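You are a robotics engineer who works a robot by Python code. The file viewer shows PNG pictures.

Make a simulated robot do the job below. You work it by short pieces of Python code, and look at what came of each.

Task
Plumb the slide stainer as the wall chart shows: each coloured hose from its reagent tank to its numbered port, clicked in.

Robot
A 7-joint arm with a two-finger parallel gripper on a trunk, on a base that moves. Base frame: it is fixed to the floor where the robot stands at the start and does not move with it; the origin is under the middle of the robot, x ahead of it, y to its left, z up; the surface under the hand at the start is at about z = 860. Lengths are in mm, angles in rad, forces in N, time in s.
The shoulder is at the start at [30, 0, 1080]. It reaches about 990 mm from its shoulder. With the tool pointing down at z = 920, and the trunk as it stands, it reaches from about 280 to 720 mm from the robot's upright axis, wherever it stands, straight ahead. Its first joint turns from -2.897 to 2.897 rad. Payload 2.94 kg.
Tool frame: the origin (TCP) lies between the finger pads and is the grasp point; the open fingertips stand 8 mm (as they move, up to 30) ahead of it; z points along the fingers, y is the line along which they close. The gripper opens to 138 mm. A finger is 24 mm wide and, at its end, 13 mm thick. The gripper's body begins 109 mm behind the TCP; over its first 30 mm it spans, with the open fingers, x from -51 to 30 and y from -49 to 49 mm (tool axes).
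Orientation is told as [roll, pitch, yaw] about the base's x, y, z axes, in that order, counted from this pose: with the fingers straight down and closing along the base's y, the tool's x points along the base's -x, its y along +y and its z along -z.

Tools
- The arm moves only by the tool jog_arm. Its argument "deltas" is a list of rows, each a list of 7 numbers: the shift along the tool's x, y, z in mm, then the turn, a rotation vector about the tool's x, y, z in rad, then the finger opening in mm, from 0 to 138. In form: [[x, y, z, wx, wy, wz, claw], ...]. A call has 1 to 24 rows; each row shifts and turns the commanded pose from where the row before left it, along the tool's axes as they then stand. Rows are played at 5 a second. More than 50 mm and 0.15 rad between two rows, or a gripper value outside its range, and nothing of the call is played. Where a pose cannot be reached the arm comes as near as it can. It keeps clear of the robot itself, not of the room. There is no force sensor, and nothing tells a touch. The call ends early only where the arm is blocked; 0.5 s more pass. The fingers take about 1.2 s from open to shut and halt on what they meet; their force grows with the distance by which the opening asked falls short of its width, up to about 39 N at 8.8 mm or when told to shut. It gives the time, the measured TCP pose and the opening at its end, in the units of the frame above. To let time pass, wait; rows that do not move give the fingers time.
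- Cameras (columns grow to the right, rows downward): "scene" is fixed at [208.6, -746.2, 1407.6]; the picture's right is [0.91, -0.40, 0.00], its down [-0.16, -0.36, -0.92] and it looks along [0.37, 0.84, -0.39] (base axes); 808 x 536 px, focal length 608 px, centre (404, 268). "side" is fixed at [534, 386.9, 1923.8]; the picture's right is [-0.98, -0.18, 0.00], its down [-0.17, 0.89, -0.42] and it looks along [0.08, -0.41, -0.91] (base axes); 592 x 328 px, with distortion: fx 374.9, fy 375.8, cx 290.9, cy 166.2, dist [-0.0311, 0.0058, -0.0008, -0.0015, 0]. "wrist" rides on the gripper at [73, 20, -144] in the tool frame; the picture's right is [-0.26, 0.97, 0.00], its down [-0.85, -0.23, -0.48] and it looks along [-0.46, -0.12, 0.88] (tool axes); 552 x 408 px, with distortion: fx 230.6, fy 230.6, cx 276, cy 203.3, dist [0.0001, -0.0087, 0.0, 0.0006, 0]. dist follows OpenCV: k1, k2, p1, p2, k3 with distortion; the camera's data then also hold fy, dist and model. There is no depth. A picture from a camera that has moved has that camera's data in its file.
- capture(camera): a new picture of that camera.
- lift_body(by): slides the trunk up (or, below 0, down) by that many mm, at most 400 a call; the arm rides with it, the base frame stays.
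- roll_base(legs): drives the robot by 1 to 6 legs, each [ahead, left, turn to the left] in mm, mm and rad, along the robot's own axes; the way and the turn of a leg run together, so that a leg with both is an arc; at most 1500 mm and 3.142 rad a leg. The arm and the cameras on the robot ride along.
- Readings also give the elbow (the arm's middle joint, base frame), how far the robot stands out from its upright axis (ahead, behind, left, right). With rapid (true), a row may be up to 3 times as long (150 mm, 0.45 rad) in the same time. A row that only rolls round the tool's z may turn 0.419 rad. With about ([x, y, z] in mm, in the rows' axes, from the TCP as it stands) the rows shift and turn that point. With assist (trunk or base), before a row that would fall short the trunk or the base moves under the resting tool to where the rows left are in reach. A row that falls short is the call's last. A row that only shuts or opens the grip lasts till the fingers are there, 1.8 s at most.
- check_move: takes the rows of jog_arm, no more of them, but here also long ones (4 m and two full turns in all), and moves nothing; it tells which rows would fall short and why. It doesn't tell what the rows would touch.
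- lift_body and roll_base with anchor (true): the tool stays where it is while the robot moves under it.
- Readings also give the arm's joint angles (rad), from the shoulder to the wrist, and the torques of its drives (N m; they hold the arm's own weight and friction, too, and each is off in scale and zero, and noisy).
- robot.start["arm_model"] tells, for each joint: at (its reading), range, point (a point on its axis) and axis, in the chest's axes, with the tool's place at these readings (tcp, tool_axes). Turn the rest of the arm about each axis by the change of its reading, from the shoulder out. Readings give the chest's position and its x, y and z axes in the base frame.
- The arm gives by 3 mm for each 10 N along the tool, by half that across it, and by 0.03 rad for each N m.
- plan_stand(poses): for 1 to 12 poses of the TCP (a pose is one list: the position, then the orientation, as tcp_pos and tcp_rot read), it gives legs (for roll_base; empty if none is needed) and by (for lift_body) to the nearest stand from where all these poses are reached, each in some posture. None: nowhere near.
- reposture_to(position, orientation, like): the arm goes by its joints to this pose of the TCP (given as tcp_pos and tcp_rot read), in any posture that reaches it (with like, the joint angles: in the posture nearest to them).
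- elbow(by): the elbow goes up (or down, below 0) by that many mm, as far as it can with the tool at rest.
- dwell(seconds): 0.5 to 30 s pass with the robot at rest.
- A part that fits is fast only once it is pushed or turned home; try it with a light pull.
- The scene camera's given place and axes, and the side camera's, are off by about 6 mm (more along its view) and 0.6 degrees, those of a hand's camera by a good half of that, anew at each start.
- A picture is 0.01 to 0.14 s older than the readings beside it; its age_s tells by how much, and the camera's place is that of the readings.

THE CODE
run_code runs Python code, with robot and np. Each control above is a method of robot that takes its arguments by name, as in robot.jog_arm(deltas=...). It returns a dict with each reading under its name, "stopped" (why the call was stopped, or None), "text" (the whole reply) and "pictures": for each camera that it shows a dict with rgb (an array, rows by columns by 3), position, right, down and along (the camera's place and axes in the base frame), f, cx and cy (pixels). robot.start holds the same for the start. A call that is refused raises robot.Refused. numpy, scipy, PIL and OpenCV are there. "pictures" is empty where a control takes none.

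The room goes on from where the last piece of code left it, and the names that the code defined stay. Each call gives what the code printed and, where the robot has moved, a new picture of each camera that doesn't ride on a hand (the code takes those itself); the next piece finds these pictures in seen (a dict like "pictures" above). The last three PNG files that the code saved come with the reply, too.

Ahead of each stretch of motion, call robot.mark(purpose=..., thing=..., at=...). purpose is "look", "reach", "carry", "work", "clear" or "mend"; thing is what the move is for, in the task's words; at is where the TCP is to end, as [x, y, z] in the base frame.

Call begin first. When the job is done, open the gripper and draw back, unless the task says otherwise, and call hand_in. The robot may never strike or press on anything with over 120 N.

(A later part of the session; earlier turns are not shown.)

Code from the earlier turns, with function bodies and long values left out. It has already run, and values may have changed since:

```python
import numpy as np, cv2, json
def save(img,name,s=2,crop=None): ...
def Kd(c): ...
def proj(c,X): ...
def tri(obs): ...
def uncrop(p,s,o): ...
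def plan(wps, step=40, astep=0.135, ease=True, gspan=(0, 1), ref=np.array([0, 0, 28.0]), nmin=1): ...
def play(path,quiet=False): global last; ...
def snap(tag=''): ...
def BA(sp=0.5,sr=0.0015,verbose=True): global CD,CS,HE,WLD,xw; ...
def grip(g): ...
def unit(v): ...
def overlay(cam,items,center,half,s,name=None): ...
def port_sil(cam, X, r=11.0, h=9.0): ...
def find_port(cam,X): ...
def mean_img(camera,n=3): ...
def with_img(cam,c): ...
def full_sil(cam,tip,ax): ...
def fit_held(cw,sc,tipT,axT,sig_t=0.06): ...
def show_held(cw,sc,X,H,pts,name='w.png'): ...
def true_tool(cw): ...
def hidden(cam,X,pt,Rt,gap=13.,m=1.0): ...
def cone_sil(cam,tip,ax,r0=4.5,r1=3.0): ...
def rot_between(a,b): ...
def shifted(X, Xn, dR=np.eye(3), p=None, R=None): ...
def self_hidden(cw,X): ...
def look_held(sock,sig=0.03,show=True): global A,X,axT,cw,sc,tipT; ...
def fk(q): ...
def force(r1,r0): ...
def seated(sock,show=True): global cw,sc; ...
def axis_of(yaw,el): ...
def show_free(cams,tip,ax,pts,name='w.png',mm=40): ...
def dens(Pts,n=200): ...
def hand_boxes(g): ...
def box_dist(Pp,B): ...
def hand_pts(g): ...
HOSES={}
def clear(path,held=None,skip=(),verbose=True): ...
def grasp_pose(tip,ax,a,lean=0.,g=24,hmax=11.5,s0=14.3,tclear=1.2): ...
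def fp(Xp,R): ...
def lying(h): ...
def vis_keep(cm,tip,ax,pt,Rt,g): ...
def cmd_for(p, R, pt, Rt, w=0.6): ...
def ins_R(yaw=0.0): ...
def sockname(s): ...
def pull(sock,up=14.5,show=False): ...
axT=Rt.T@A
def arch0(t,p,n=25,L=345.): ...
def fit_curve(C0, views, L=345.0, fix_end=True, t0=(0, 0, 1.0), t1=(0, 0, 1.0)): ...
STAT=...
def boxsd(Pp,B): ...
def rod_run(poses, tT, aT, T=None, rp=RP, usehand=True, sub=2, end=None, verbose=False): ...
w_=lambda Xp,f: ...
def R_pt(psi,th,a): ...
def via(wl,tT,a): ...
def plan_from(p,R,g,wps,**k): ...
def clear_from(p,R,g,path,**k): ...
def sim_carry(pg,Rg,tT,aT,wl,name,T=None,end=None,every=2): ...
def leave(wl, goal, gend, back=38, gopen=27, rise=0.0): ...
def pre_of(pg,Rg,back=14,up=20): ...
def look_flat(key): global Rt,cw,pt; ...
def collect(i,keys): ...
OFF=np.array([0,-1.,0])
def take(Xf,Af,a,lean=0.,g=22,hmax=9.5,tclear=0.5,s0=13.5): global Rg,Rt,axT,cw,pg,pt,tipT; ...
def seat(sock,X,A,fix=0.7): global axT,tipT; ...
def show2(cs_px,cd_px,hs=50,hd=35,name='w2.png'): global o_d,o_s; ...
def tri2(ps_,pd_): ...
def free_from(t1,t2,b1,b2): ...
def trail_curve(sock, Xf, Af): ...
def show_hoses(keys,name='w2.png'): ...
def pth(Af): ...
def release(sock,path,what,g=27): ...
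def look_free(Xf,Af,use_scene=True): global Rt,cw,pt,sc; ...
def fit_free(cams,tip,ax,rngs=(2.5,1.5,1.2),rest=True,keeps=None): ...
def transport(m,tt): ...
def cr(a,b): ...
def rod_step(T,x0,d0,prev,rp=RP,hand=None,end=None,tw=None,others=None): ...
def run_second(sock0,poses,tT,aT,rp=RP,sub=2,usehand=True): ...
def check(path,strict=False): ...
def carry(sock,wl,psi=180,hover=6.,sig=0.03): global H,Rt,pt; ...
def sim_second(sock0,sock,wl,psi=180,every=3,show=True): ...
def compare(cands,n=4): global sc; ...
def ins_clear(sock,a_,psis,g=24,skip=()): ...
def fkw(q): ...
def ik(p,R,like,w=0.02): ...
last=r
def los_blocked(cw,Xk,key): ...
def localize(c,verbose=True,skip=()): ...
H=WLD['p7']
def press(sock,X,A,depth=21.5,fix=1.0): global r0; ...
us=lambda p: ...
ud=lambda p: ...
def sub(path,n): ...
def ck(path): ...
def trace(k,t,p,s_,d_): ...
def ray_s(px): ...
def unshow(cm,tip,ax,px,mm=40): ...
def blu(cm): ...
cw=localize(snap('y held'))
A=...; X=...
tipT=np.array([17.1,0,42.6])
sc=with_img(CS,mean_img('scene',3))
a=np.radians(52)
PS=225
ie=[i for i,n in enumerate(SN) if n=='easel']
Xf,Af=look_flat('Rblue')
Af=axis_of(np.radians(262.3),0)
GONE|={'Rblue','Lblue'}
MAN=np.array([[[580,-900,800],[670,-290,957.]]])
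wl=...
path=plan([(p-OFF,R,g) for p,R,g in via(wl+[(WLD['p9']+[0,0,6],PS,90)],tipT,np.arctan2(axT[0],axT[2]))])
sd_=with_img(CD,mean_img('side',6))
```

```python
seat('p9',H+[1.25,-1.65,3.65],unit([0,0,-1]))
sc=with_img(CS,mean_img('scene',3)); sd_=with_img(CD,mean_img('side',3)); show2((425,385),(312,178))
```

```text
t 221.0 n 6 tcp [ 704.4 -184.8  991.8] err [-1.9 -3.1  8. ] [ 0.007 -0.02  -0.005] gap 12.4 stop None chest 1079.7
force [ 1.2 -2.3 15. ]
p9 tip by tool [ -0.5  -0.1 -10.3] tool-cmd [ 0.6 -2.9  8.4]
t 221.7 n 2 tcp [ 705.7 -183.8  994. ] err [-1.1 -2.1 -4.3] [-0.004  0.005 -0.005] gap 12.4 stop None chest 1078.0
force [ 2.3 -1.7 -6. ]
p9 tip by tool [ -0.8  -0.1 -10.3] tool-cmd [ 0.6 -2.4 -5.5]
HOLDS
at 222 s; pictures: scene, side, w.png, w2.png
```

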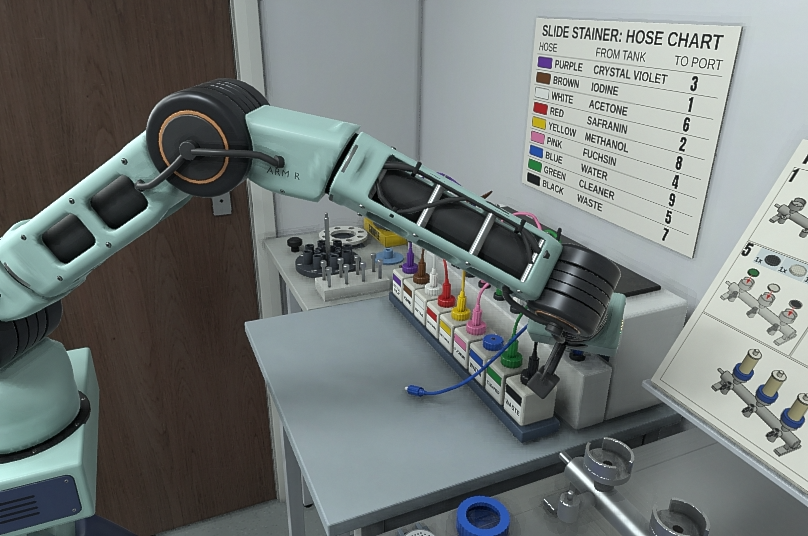

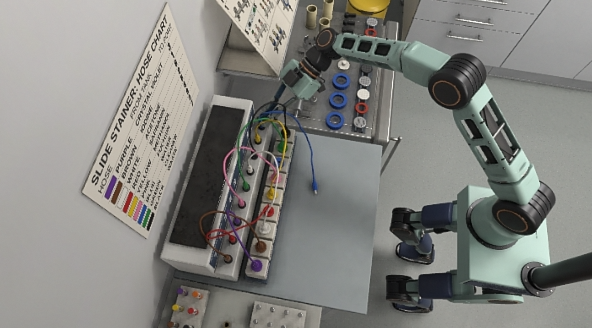

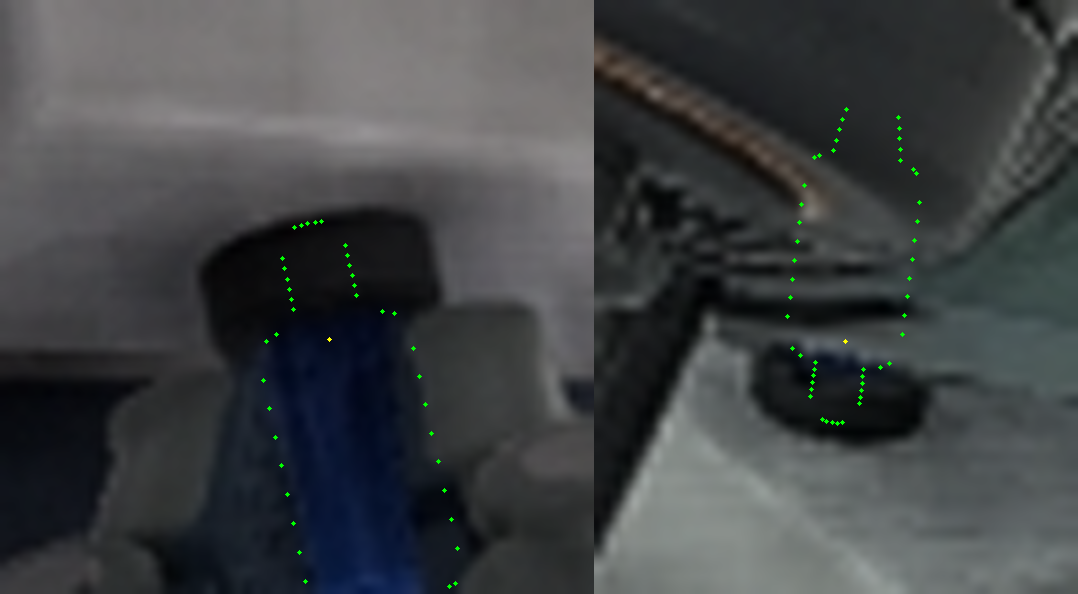

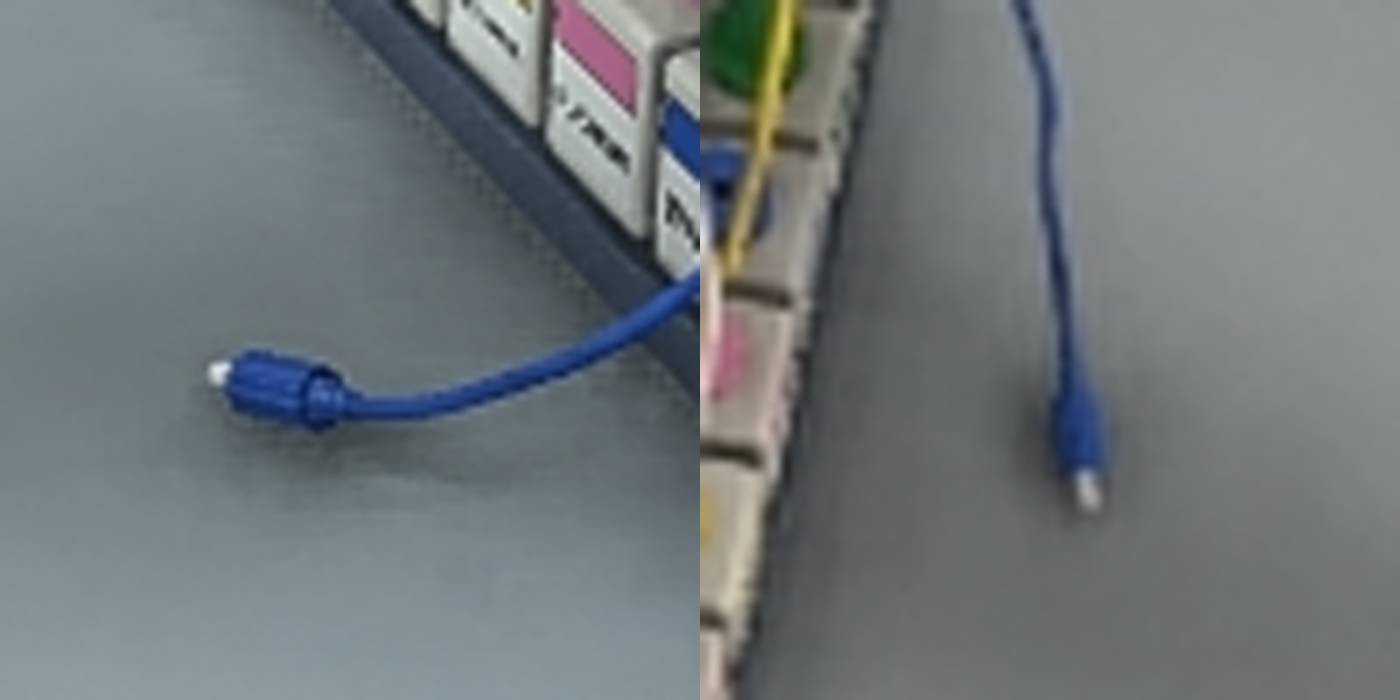

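```python
Xf,Af=free_from((215,372),(1090,505),(350,404),(1072,365))
cw=localize(snap('blue p9')); save(cw['rgb'],'cw.png',2); save(sd_['rgb'],'sd.png',8,(220,70,350,210))
```

```text
[529.6 -23.5 863.8] [542.6 -62.5 877. ] 43.2
[529.8 -23.2 863.6] [-0.337  0.896 -0.289] psi 111.0 th 17.0 [ 0.28  0.01  0.01 -0.05  0.37 -0.1   0.09]
loc t7:0.0 [ 1.106 -0.229  0.388  0.    -0.001 -0.002]
at 222 s; pictures: w.png, cw.png, sd.png
```

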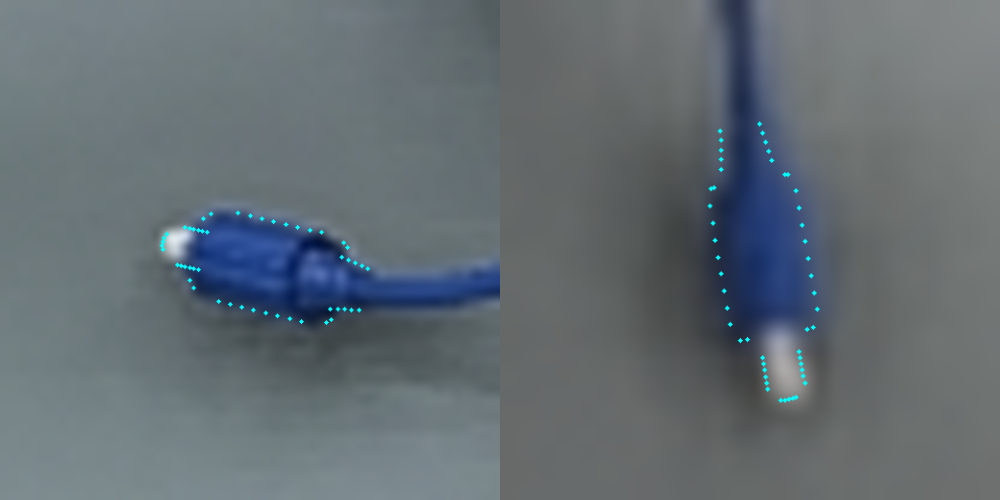

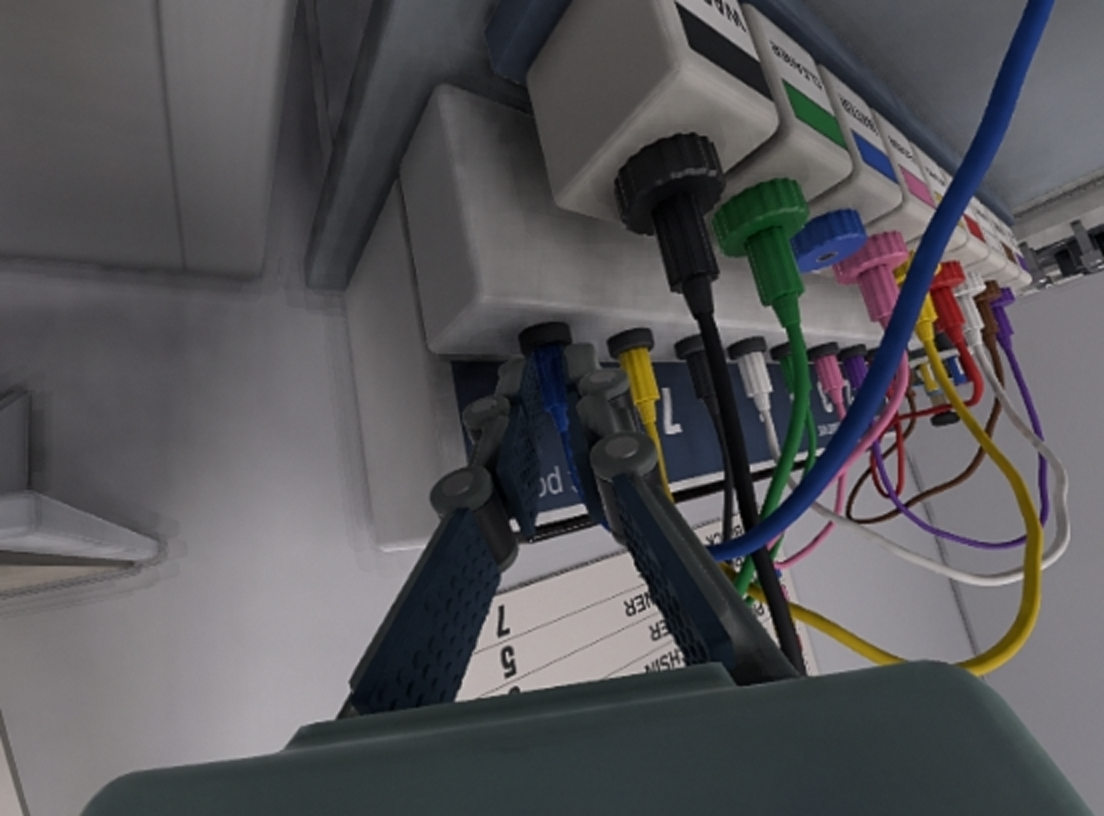

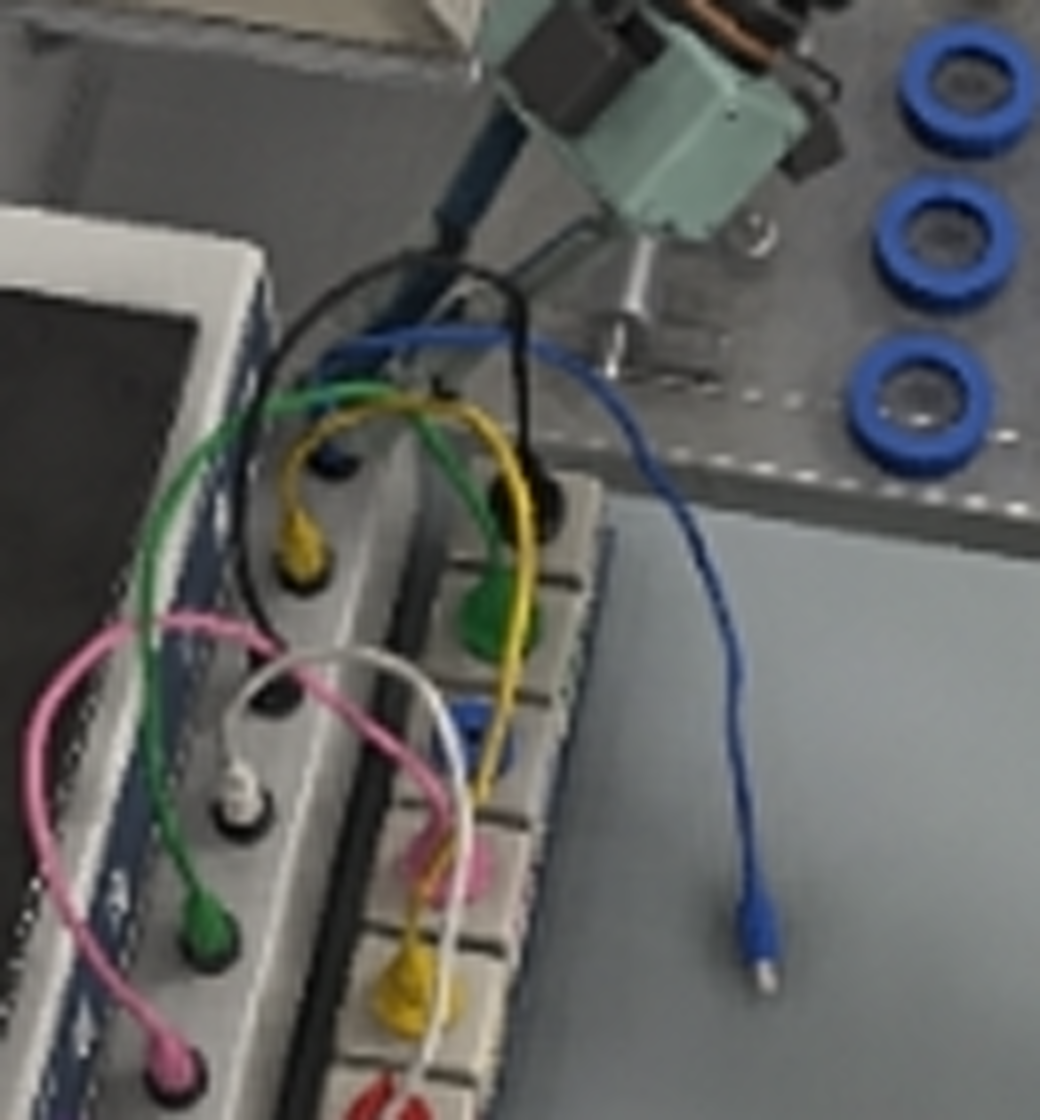

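```python
C_=trail_curve('p9',Xf,Af)[0]
bs_=np.array([(425,392),(440,391),(455,386),(470,378),(485,366),(500,353),(513,340),(524,329)],float)
bd_=uncrop([(325,380),(370,345),(440,333),(510,338),(570,360),(625,420),(665,490),(705,560),(733,650),(738,750),(748,850)],8,(220,70))
bw_=uncrop([(715,553),(765,535),(820,475),(870,400),(910,310),(945,230),(990,140),(1035,20)],2,(0,0))
HOSES['blue']=dens(fit_curve(dens(C_,13),[(sc,bs_),(sd_,bd_),(cw,bw_)],t1=tuple(-Af)),70); print(HOSES['blue'][::7].round(0).tolist()); show_hoses(['blue'])
a=np.radians(54)
pg,Rg,tT,aT,h=grasp_pose(Xf,Af,a,0,g=22,s0=14,hmax=8,tclear=1.5); print(pg,h)
path=leave([((610,-245,1055),212,85),((525,-160,1015),165,55)],(pre_of(pg,Rg,30,5),Rg),22,back=50,gopen=25)
clear(path); check(path)
print([int(box_dist(q+hand_pts(24)@Q.T,STAT)[:,ie].min()) for q,Q,g in path])
wl=[((536,-28,897),116,26),((560,-45,955),145,58),((612,-64,974),172,85)]
cpath=plan_from(pg,Rg,0,via(wl+[(WLD['t7']+[0,0,6],176,90)],tT,a)); cpath+=[(cpath[-1][0]-[0,0,27],cpath[-1][1],0)]
clear_from(pg,Rg,0,cpath,held=tT,skip=['blue']); print(ck(sub(path,15)+[(pg,Rg,0)]+sub(cpath,9)[1:]))
```

```text
[[724.0, -169.0, 997.0], [708.0, -172.0, 1028.0], [678.0, -175.0, 1044.0], [644.0, -178.0, 1039.0], [618.0, -175.0, 1017.0], [598.0, -168.0, 990.0], [581.0, -155.0, 963.0], [568.0, -137.0, 936.0], [559.0, -113.0, 913.0], [552.0, -87.0, 891.0]]
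[541.027 -52.951 894.887] 8.0
 static: 14 31 54 66 81 97 114 126 125 125 121 116 109 102 93 84 76 68 55 45 38
 hoses: 2(black:6) 1(black:6) 10 27 51 61 63 65 66 66 66 63 59 56 53 49 43 37 30 23 19
21 every row is in reach
[41, 51, 55, 72, 89, 105, 122, 140, 158, 175, 190, 202, 210, 217, 213, 210, 205, 200, 194, 183, 176]
 static: 11(table) 28 45 49 48 49 51 53 54 56 55 47 36 12 5(cap7) -9(tanks)
 hoses: 21 12 10 10 13 24 39 52 55 54 51 46 39 28 23 22
every row is in reach
at 222 s; pictures: scene, side, w2.png
```

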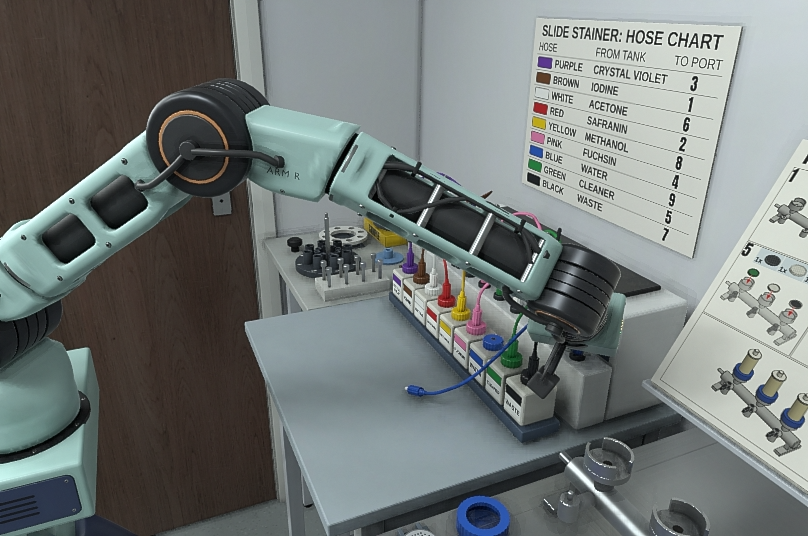

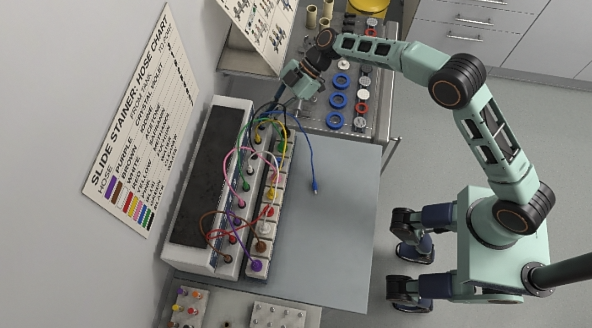

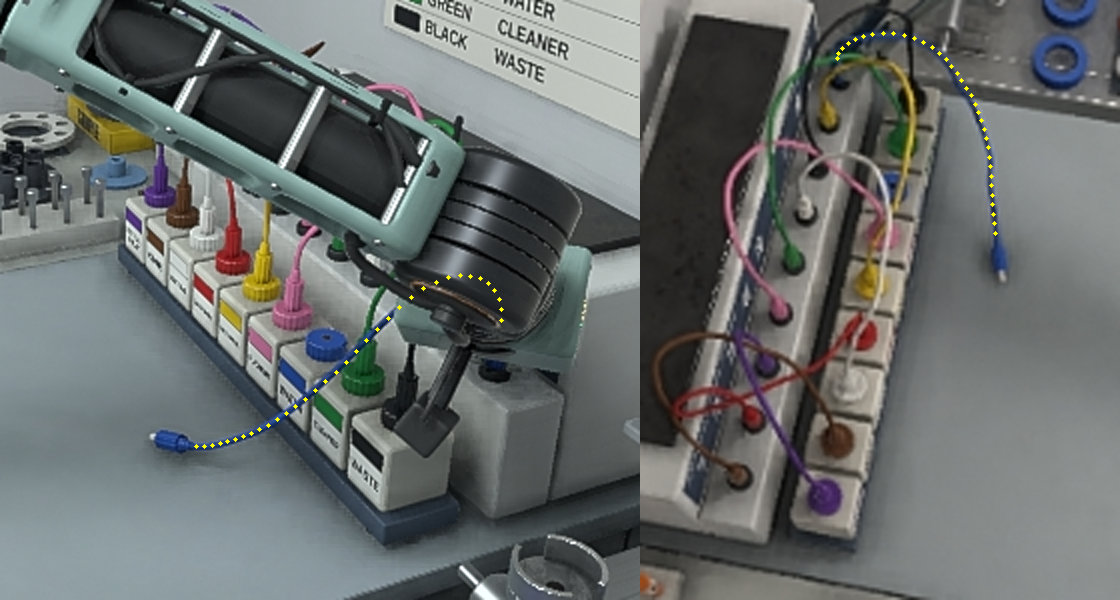

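```python
check(path,True)
release('p9',path,"blue hose's free plug",g=25); print(last['joint angles'])
Xg,Ag=look_free(Xf,Af)
```

```text
21 every row is in reach
t 222.4 n 1 tcp [ 704.1 -184.8  996.9] err [-2.7 -3.1 -1.4] [ 0.002  0.003 -0.005] gap 25.8 stop None chest 1080.3
t 227.0 n 21 tcp [542.5 -63.1 929.8] err [-2.  -1.9  1.6] [-0.004 -0.002 -0.007] gap 23.0 stop None chest 1080.7
[0.019, 0.693, -0.368, 1.468, 0.51, 1.283, 0.674]
loc t7:0.0 [ 0.604 -0.055  0.429 -0.    -0.001  0.   ]
[529.8 -22.5 863.2] [-0.296  0.901 -0.318] moved [-0.   0.7 -0.5] [ 0.04  0.   -0.03] sd [ 0.33  0.    0.01 -0.   -0.    0.67  0.68] tool-cmd [-0.2 -1.4 -0.4]
at 227 s; pictures: scene, side, w.png
```

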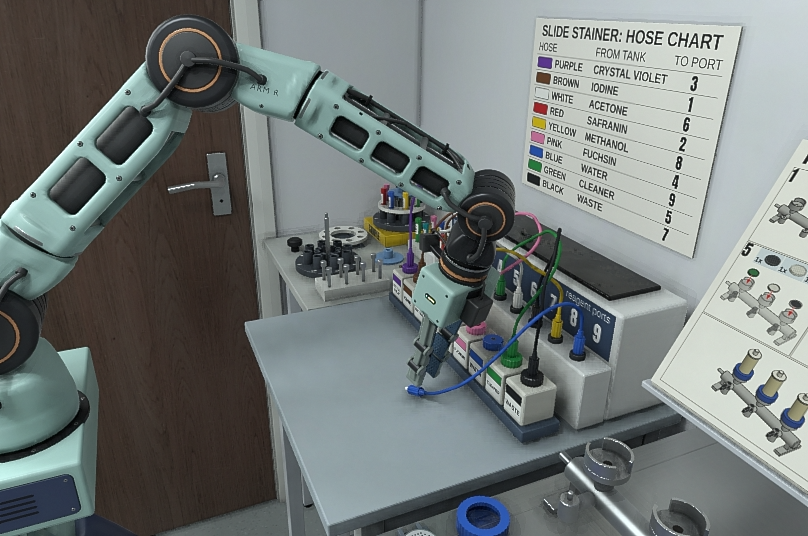

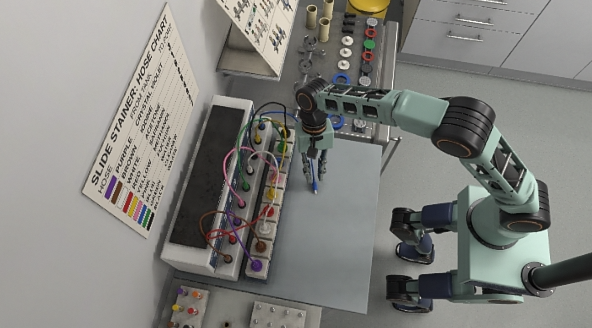

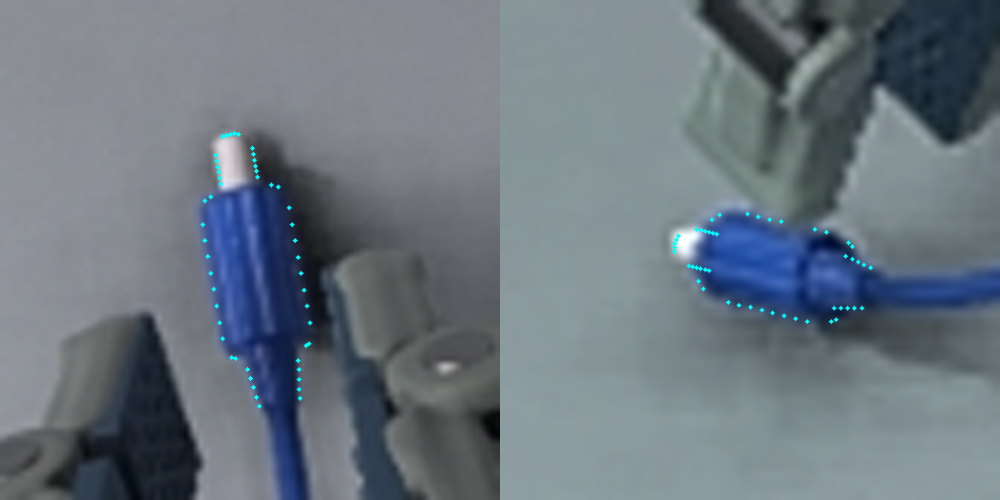

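```python
take(Xg,Ag,a,g=22,hmax=8,tclear=1.5,s0=14); print(last['joint angles'],last['finger_gap'])
HOSES.pop('blue',None)
wl=[((533,-27,897),115,27),((556,-45,955),145,60),((612,-64,974),170,85)]
Pb=sim_second('p9','t7',wl,174,every=2)
```

```text
h 8.0
 static: 32 21 10(table) 6(table)
 hoses: 25 26 26 28
t 229.0 n 1 tcp [538.8 -54.5 896. ] err [-0.8 -4.   0.4] [ 0.004  0.001 -0.001] gap 12.9 stop None chest 1081.1
loc t7:0.0 [ 0.169  0.259  0.041  0.    -0.     0.   ]
in hand [21.8  0.1 39.8] [0.804 0.005 0.594] planned [19.7  0.  40. ]
slip [-0.39  0.11 -0.29 -0.    0.01]
[-0.021, 0.712, -0.384, 1.545, 0.543, 1.178, 0.675] 12.9
 static: 12 29 47 52 52 53 55 56 57 59 50 37 13 5(cap7) -6(cap7)
 hoses: 24 16 15 15 19 32 47 57 57 53 48 39 29 22 20
0 [529. -20. 864.] tw 1 top [ 672. -176. 1045.] [(-2, 'black')]
2 [534. -28. 900.] tw 0 top [ 663. -188. 1062.] [(1, 'black')]
4 [539. -33. 926.] tw -23 top [ 655. -190. 1082.] [(2, 'black')]
6 [547. -39. 944.] tw -56 top [ 648. -177. 1102.] [(-3, 'black')]
8 [559. -46. 957.] tw -88 top [ 663. -156. 1121.] [(2, 'black')]
10 [577. -54. 968.] tw -111 top [ 663. -127. 1135.] [(3, 'black'), (17, 'yellow')]
12 [607. -63. 974.] tw -126 top [ 687. -108. 1142.] [(-2, 'black'), (3, 'yellow')]
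14 [651. -69. 953.] tw -138 top [ 690. -120. 1139.] [(-2, 'black'), (3, 'yellow')]
15 [651. -69. 936.] tw -135 top [ 680. -143. 1127.] [(2, 'black'), (7, 'yellow')]
at 229 s; pictures: scene, side, w.png
```

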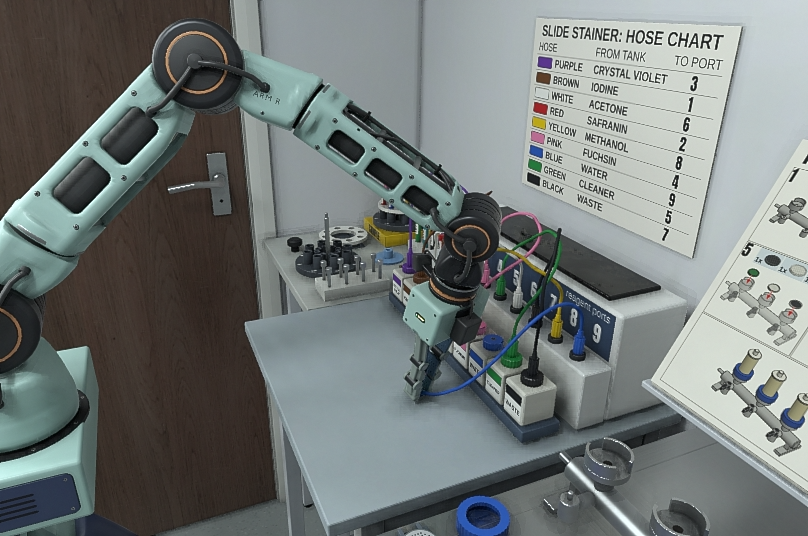

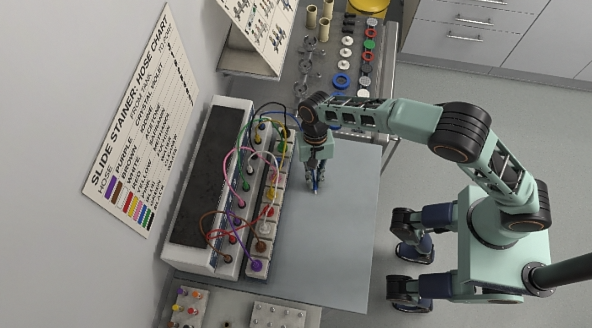

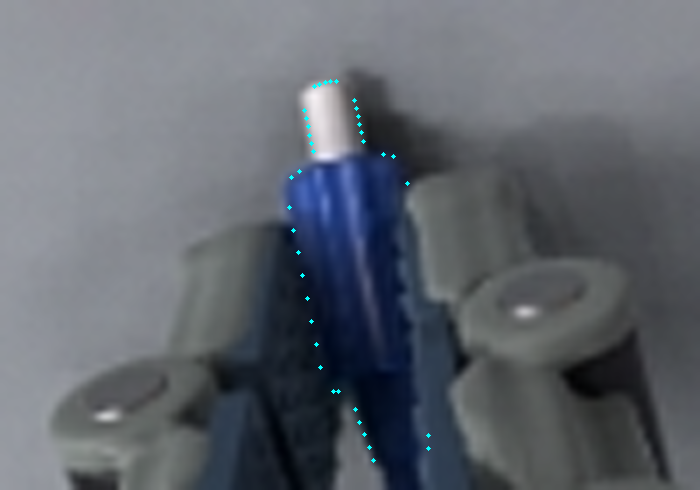

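```python
carry('t7',wl,psi=174,sig=0.03)
```

```text
static: 12 29 47 52 52 53 55 56 57 59 50 37 13 5(cap7)
 hoses: 23 15 14 15 19 32 47 57 57 53 47 39 28 21
14 every row is in reach
t 232.3 n 14 tcp [629.4 -66.5 992.6] err [-2.2 -1.  -1.6] [-0.006 -0.002 -0.009] gap 12.9 stop None chest 1081.1
[-0.4, 0.374, -0.579, 2.173, -0.457, -0.328, 0.574]
loc t7:0.0 [ 0.029  0.136 -0.005  0.    -0.     0.   ]
t7 tip-hole [ 1.45 -1.18  3.72] axis [ 0.007  0.01  -1.   ] slip [ 0.08 -0.29 -0.95 -0.01  0.02] sd [0.21 0.01] tool-cmd [ 0.4 -1.8 -2.2]
by grasp [ 0.29 -1.25  3.8 ] [-0.002 -0.007 -1.   ]
at 232 s; pictures: scene, side, w.png
```

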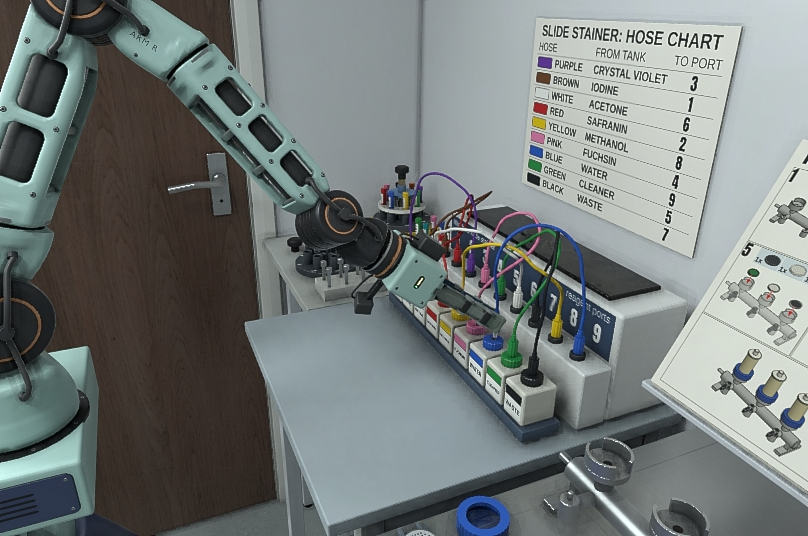

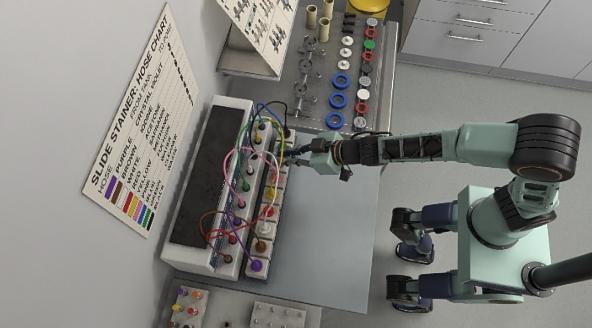

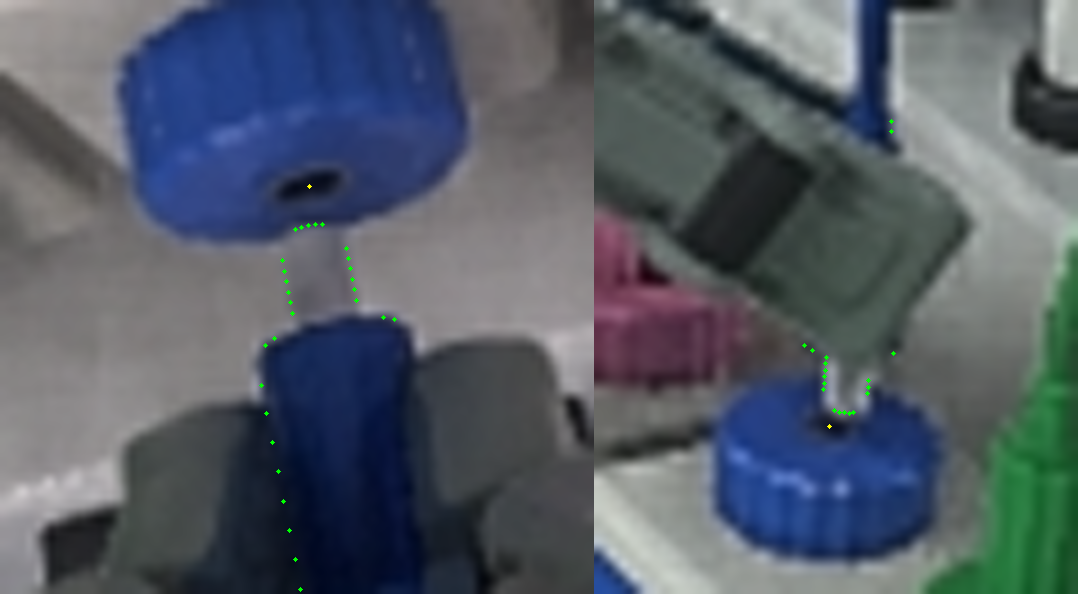

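```python
seat('t7',H+[1.5,-1.2,3.7],unit([0.003,0.005,-1]))
sc=with_img(CS,mean_img('scene',3)); sd_=with_img(CD,mean_img('side',3))
save(sc['rgb'],'sc.png',6,(400,160,610,390)); save(sd_['rgb'],'sd.png',8,(190,90,320,280))
```

```text
t 233.8 n 6 tcp [627.4 -66.5 977. ] err [-2.2 -2.3  8. ] [-0.002 -0.021  0.001] gap 12.9 stop None chest 1081.4
force [ 3.8 -0.1 10.6]
no landmarks
t7 tip by tool [  0.1  -0.8 -10.6] tool-cmd [ 0.2 -3.   8.3]
t 234.5 n 2 tcp [627.9 -66.4 978.6] err [-2.2 -2.2 -4.9] [-0.003  0.006 -0.002] gap 12.9 stop None chest 1079.8
force [  4.8  -0.4 -10.9]
no landmarks
t7 tip by tool [  0.5  -0.1 -11.7] tool-cmd [ 1.2 -2.3 -6.8]
HOLDS
at 235 s; pictures: scene, side, w.png, sc.png, sd.png
```

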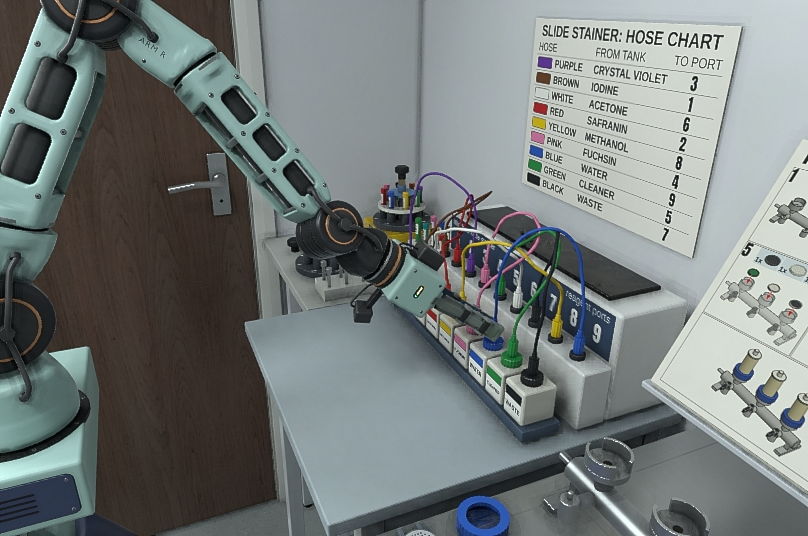

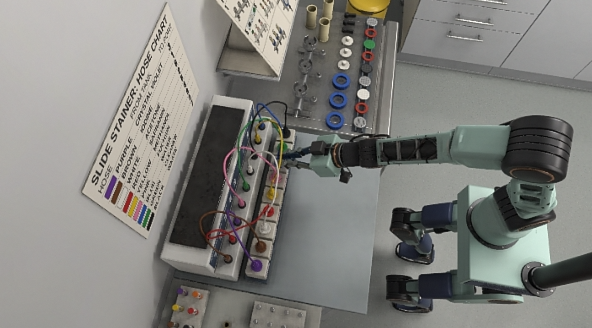

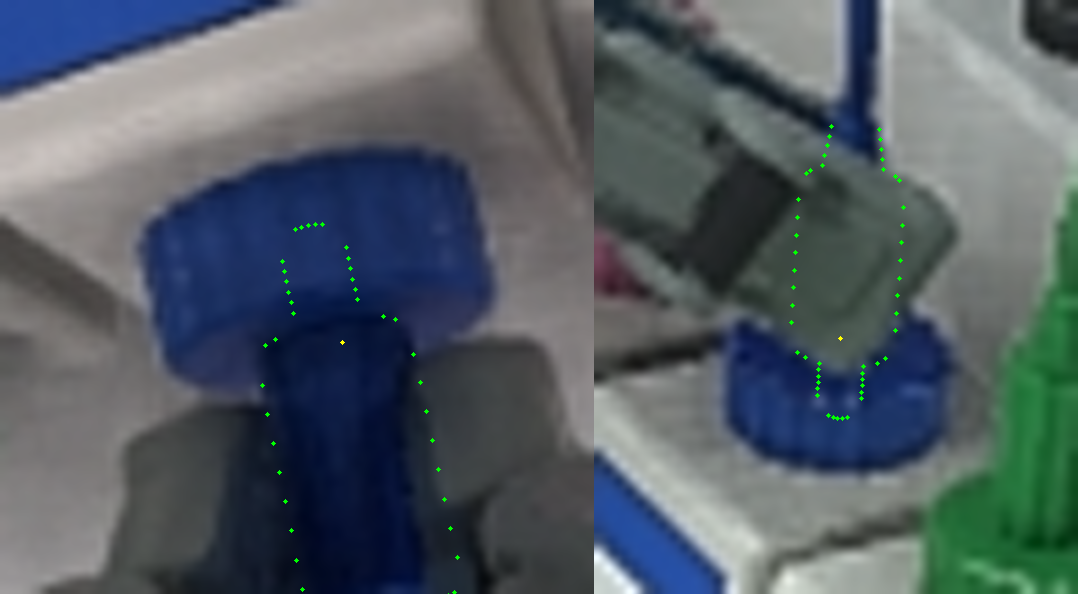

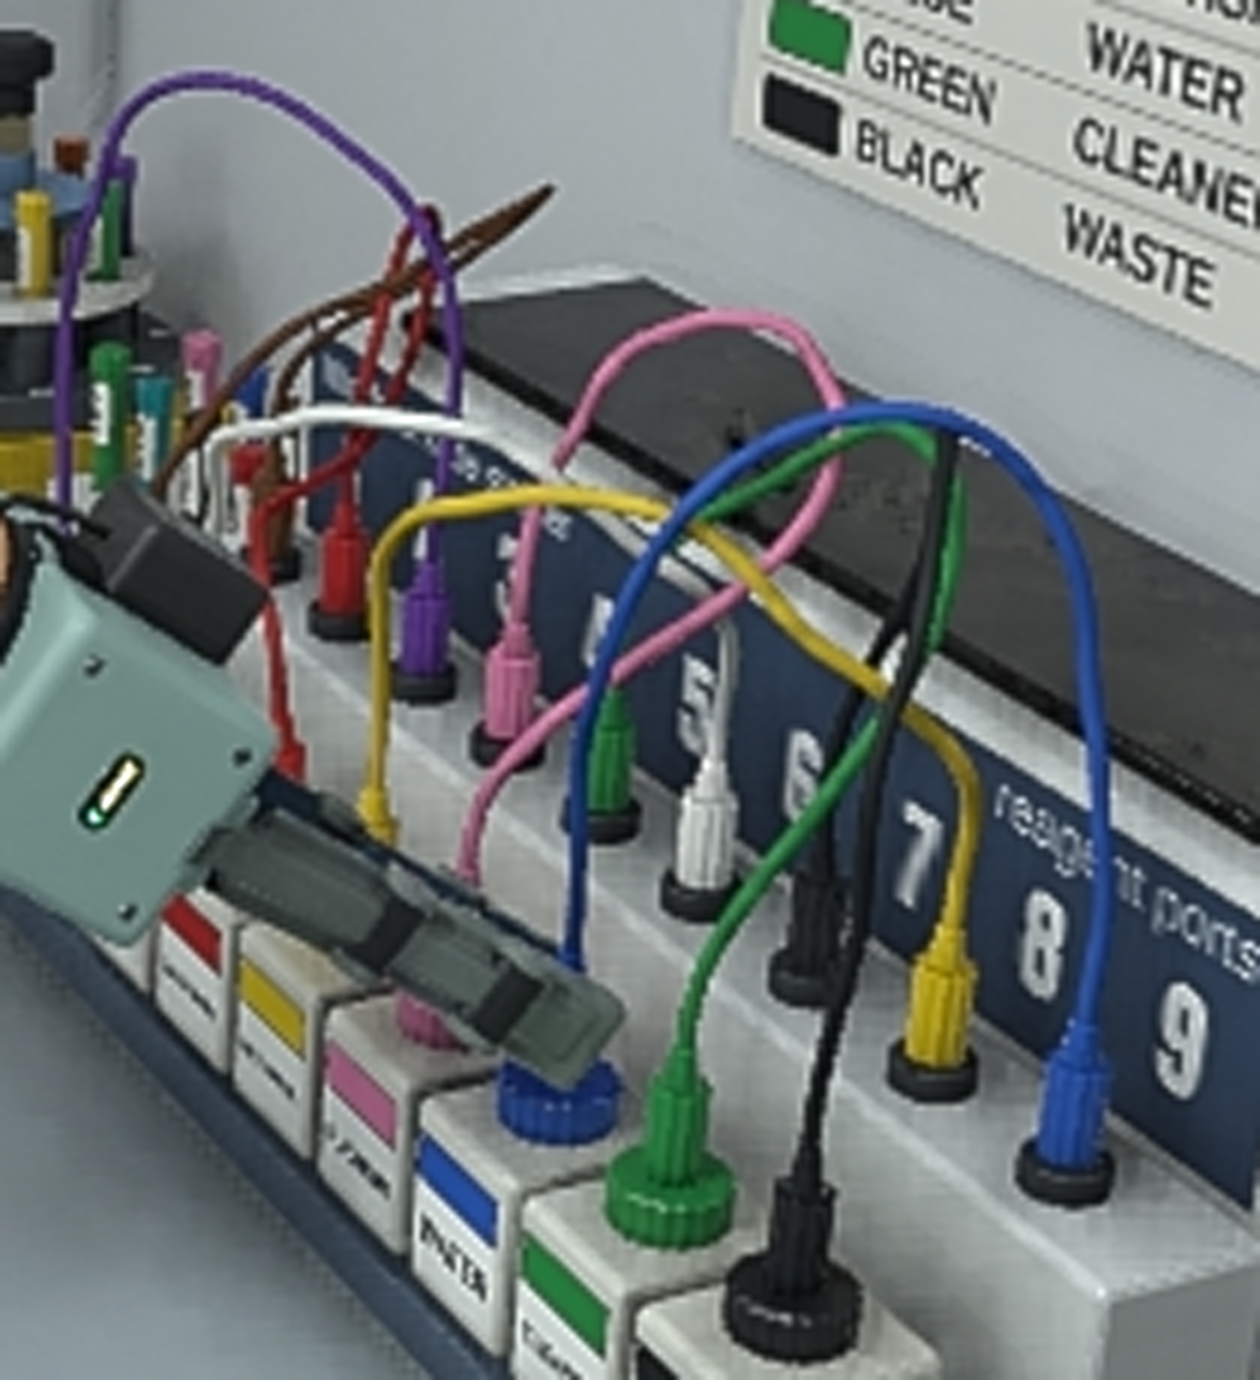

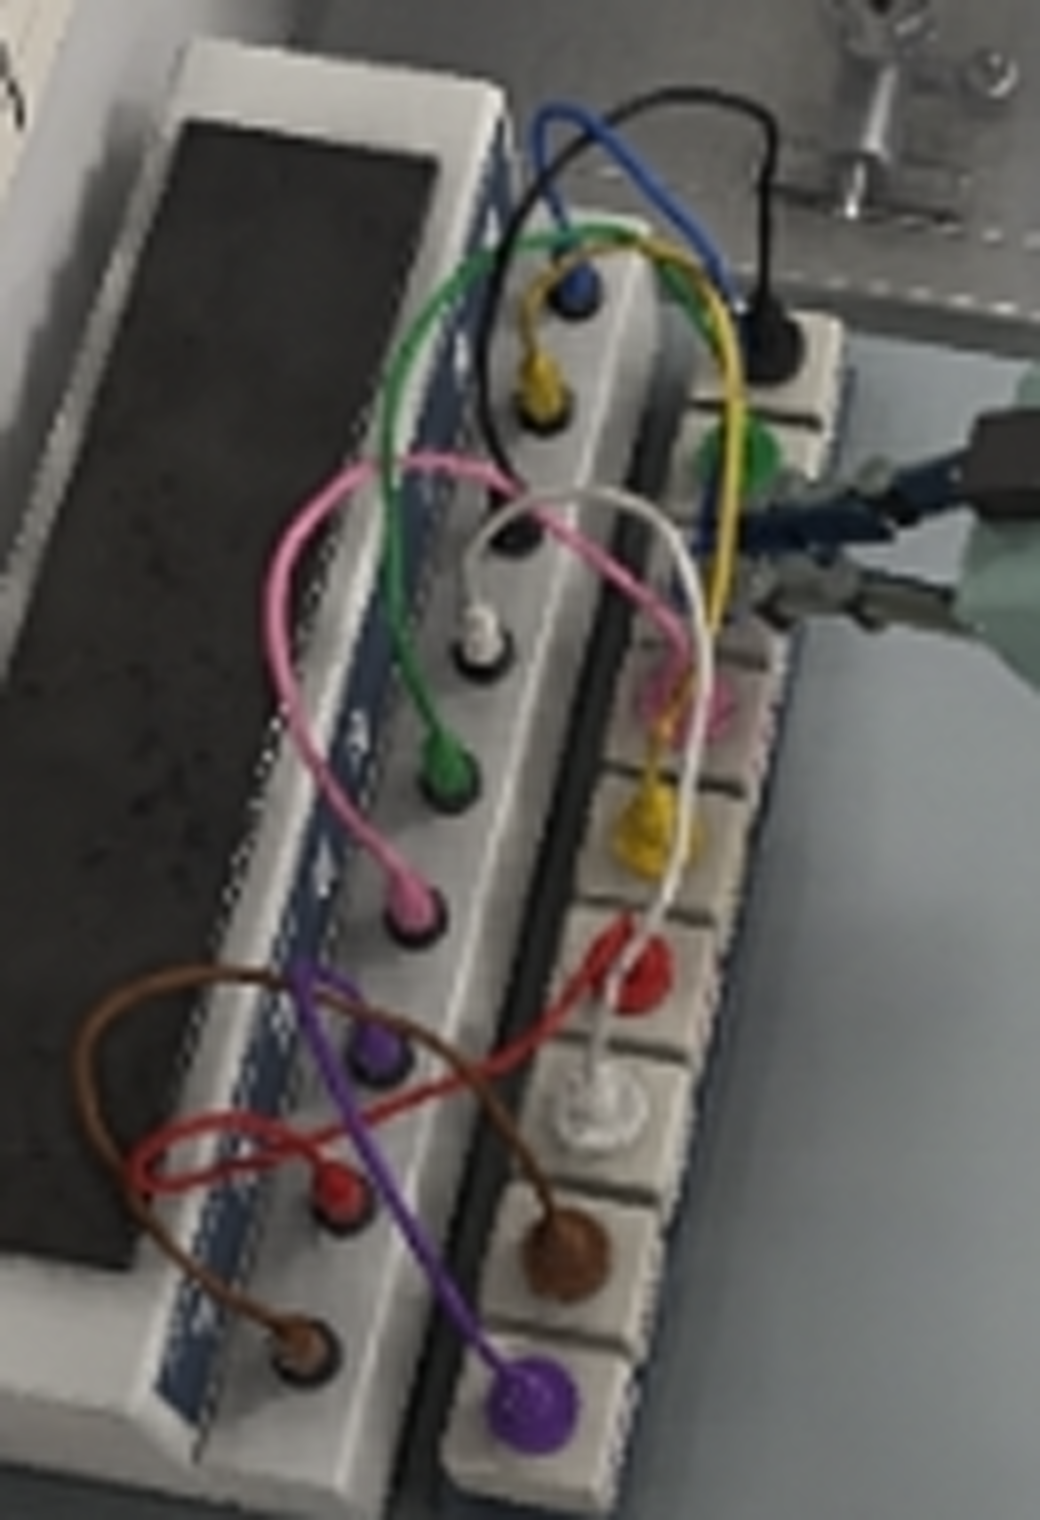

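```python
Rf=R_pt(178,78,np.radians(45)); pf=fp((490,-55,1040),Rf)
path=leave([],(pf,Rf),60,back=55)
clear(path); check(path,True)
robot.mark(purpose='clear',thing='plug in the water tank',at=list(pf)); grip(27); play(path); print(last['joint angles'],last['finger_gap'])
sc=with_img(CS,mean_img('scene',4)); cw=snap('final'); cw=dict(cw); cw['rgb']=mean_img('wrist',4)['rgb']
save(sc['rgb'],'sc.png',7,(385,220,605,400)); save(cw['rgb'],'cw.png',3)
```

```text
static: 16 36 70 105 137 160
 hoses: 19 26 53 68 97 120
6 every row is in reach
t 235.2 n 1 tcp [628.8 -66.3 983.5] err [-1.3 -2.1 -0. ] [-0.005 -0.001 -0.002] gap 27.6 stop None chest 1080.8
t 242.0 n 6 tcp [ 472.5  -56.1 1064.4] err [-2.3 -1.6  0.9] [-0.003 -0.002 -0.007] gap 60.3 stop None chest 1080.0
[-0.386, -0.171, -0.499, 2.257, -0.077, 0.459, -0.033] 60.3
at 242 s; pictures: scene, side, sc.png, cw.png
```

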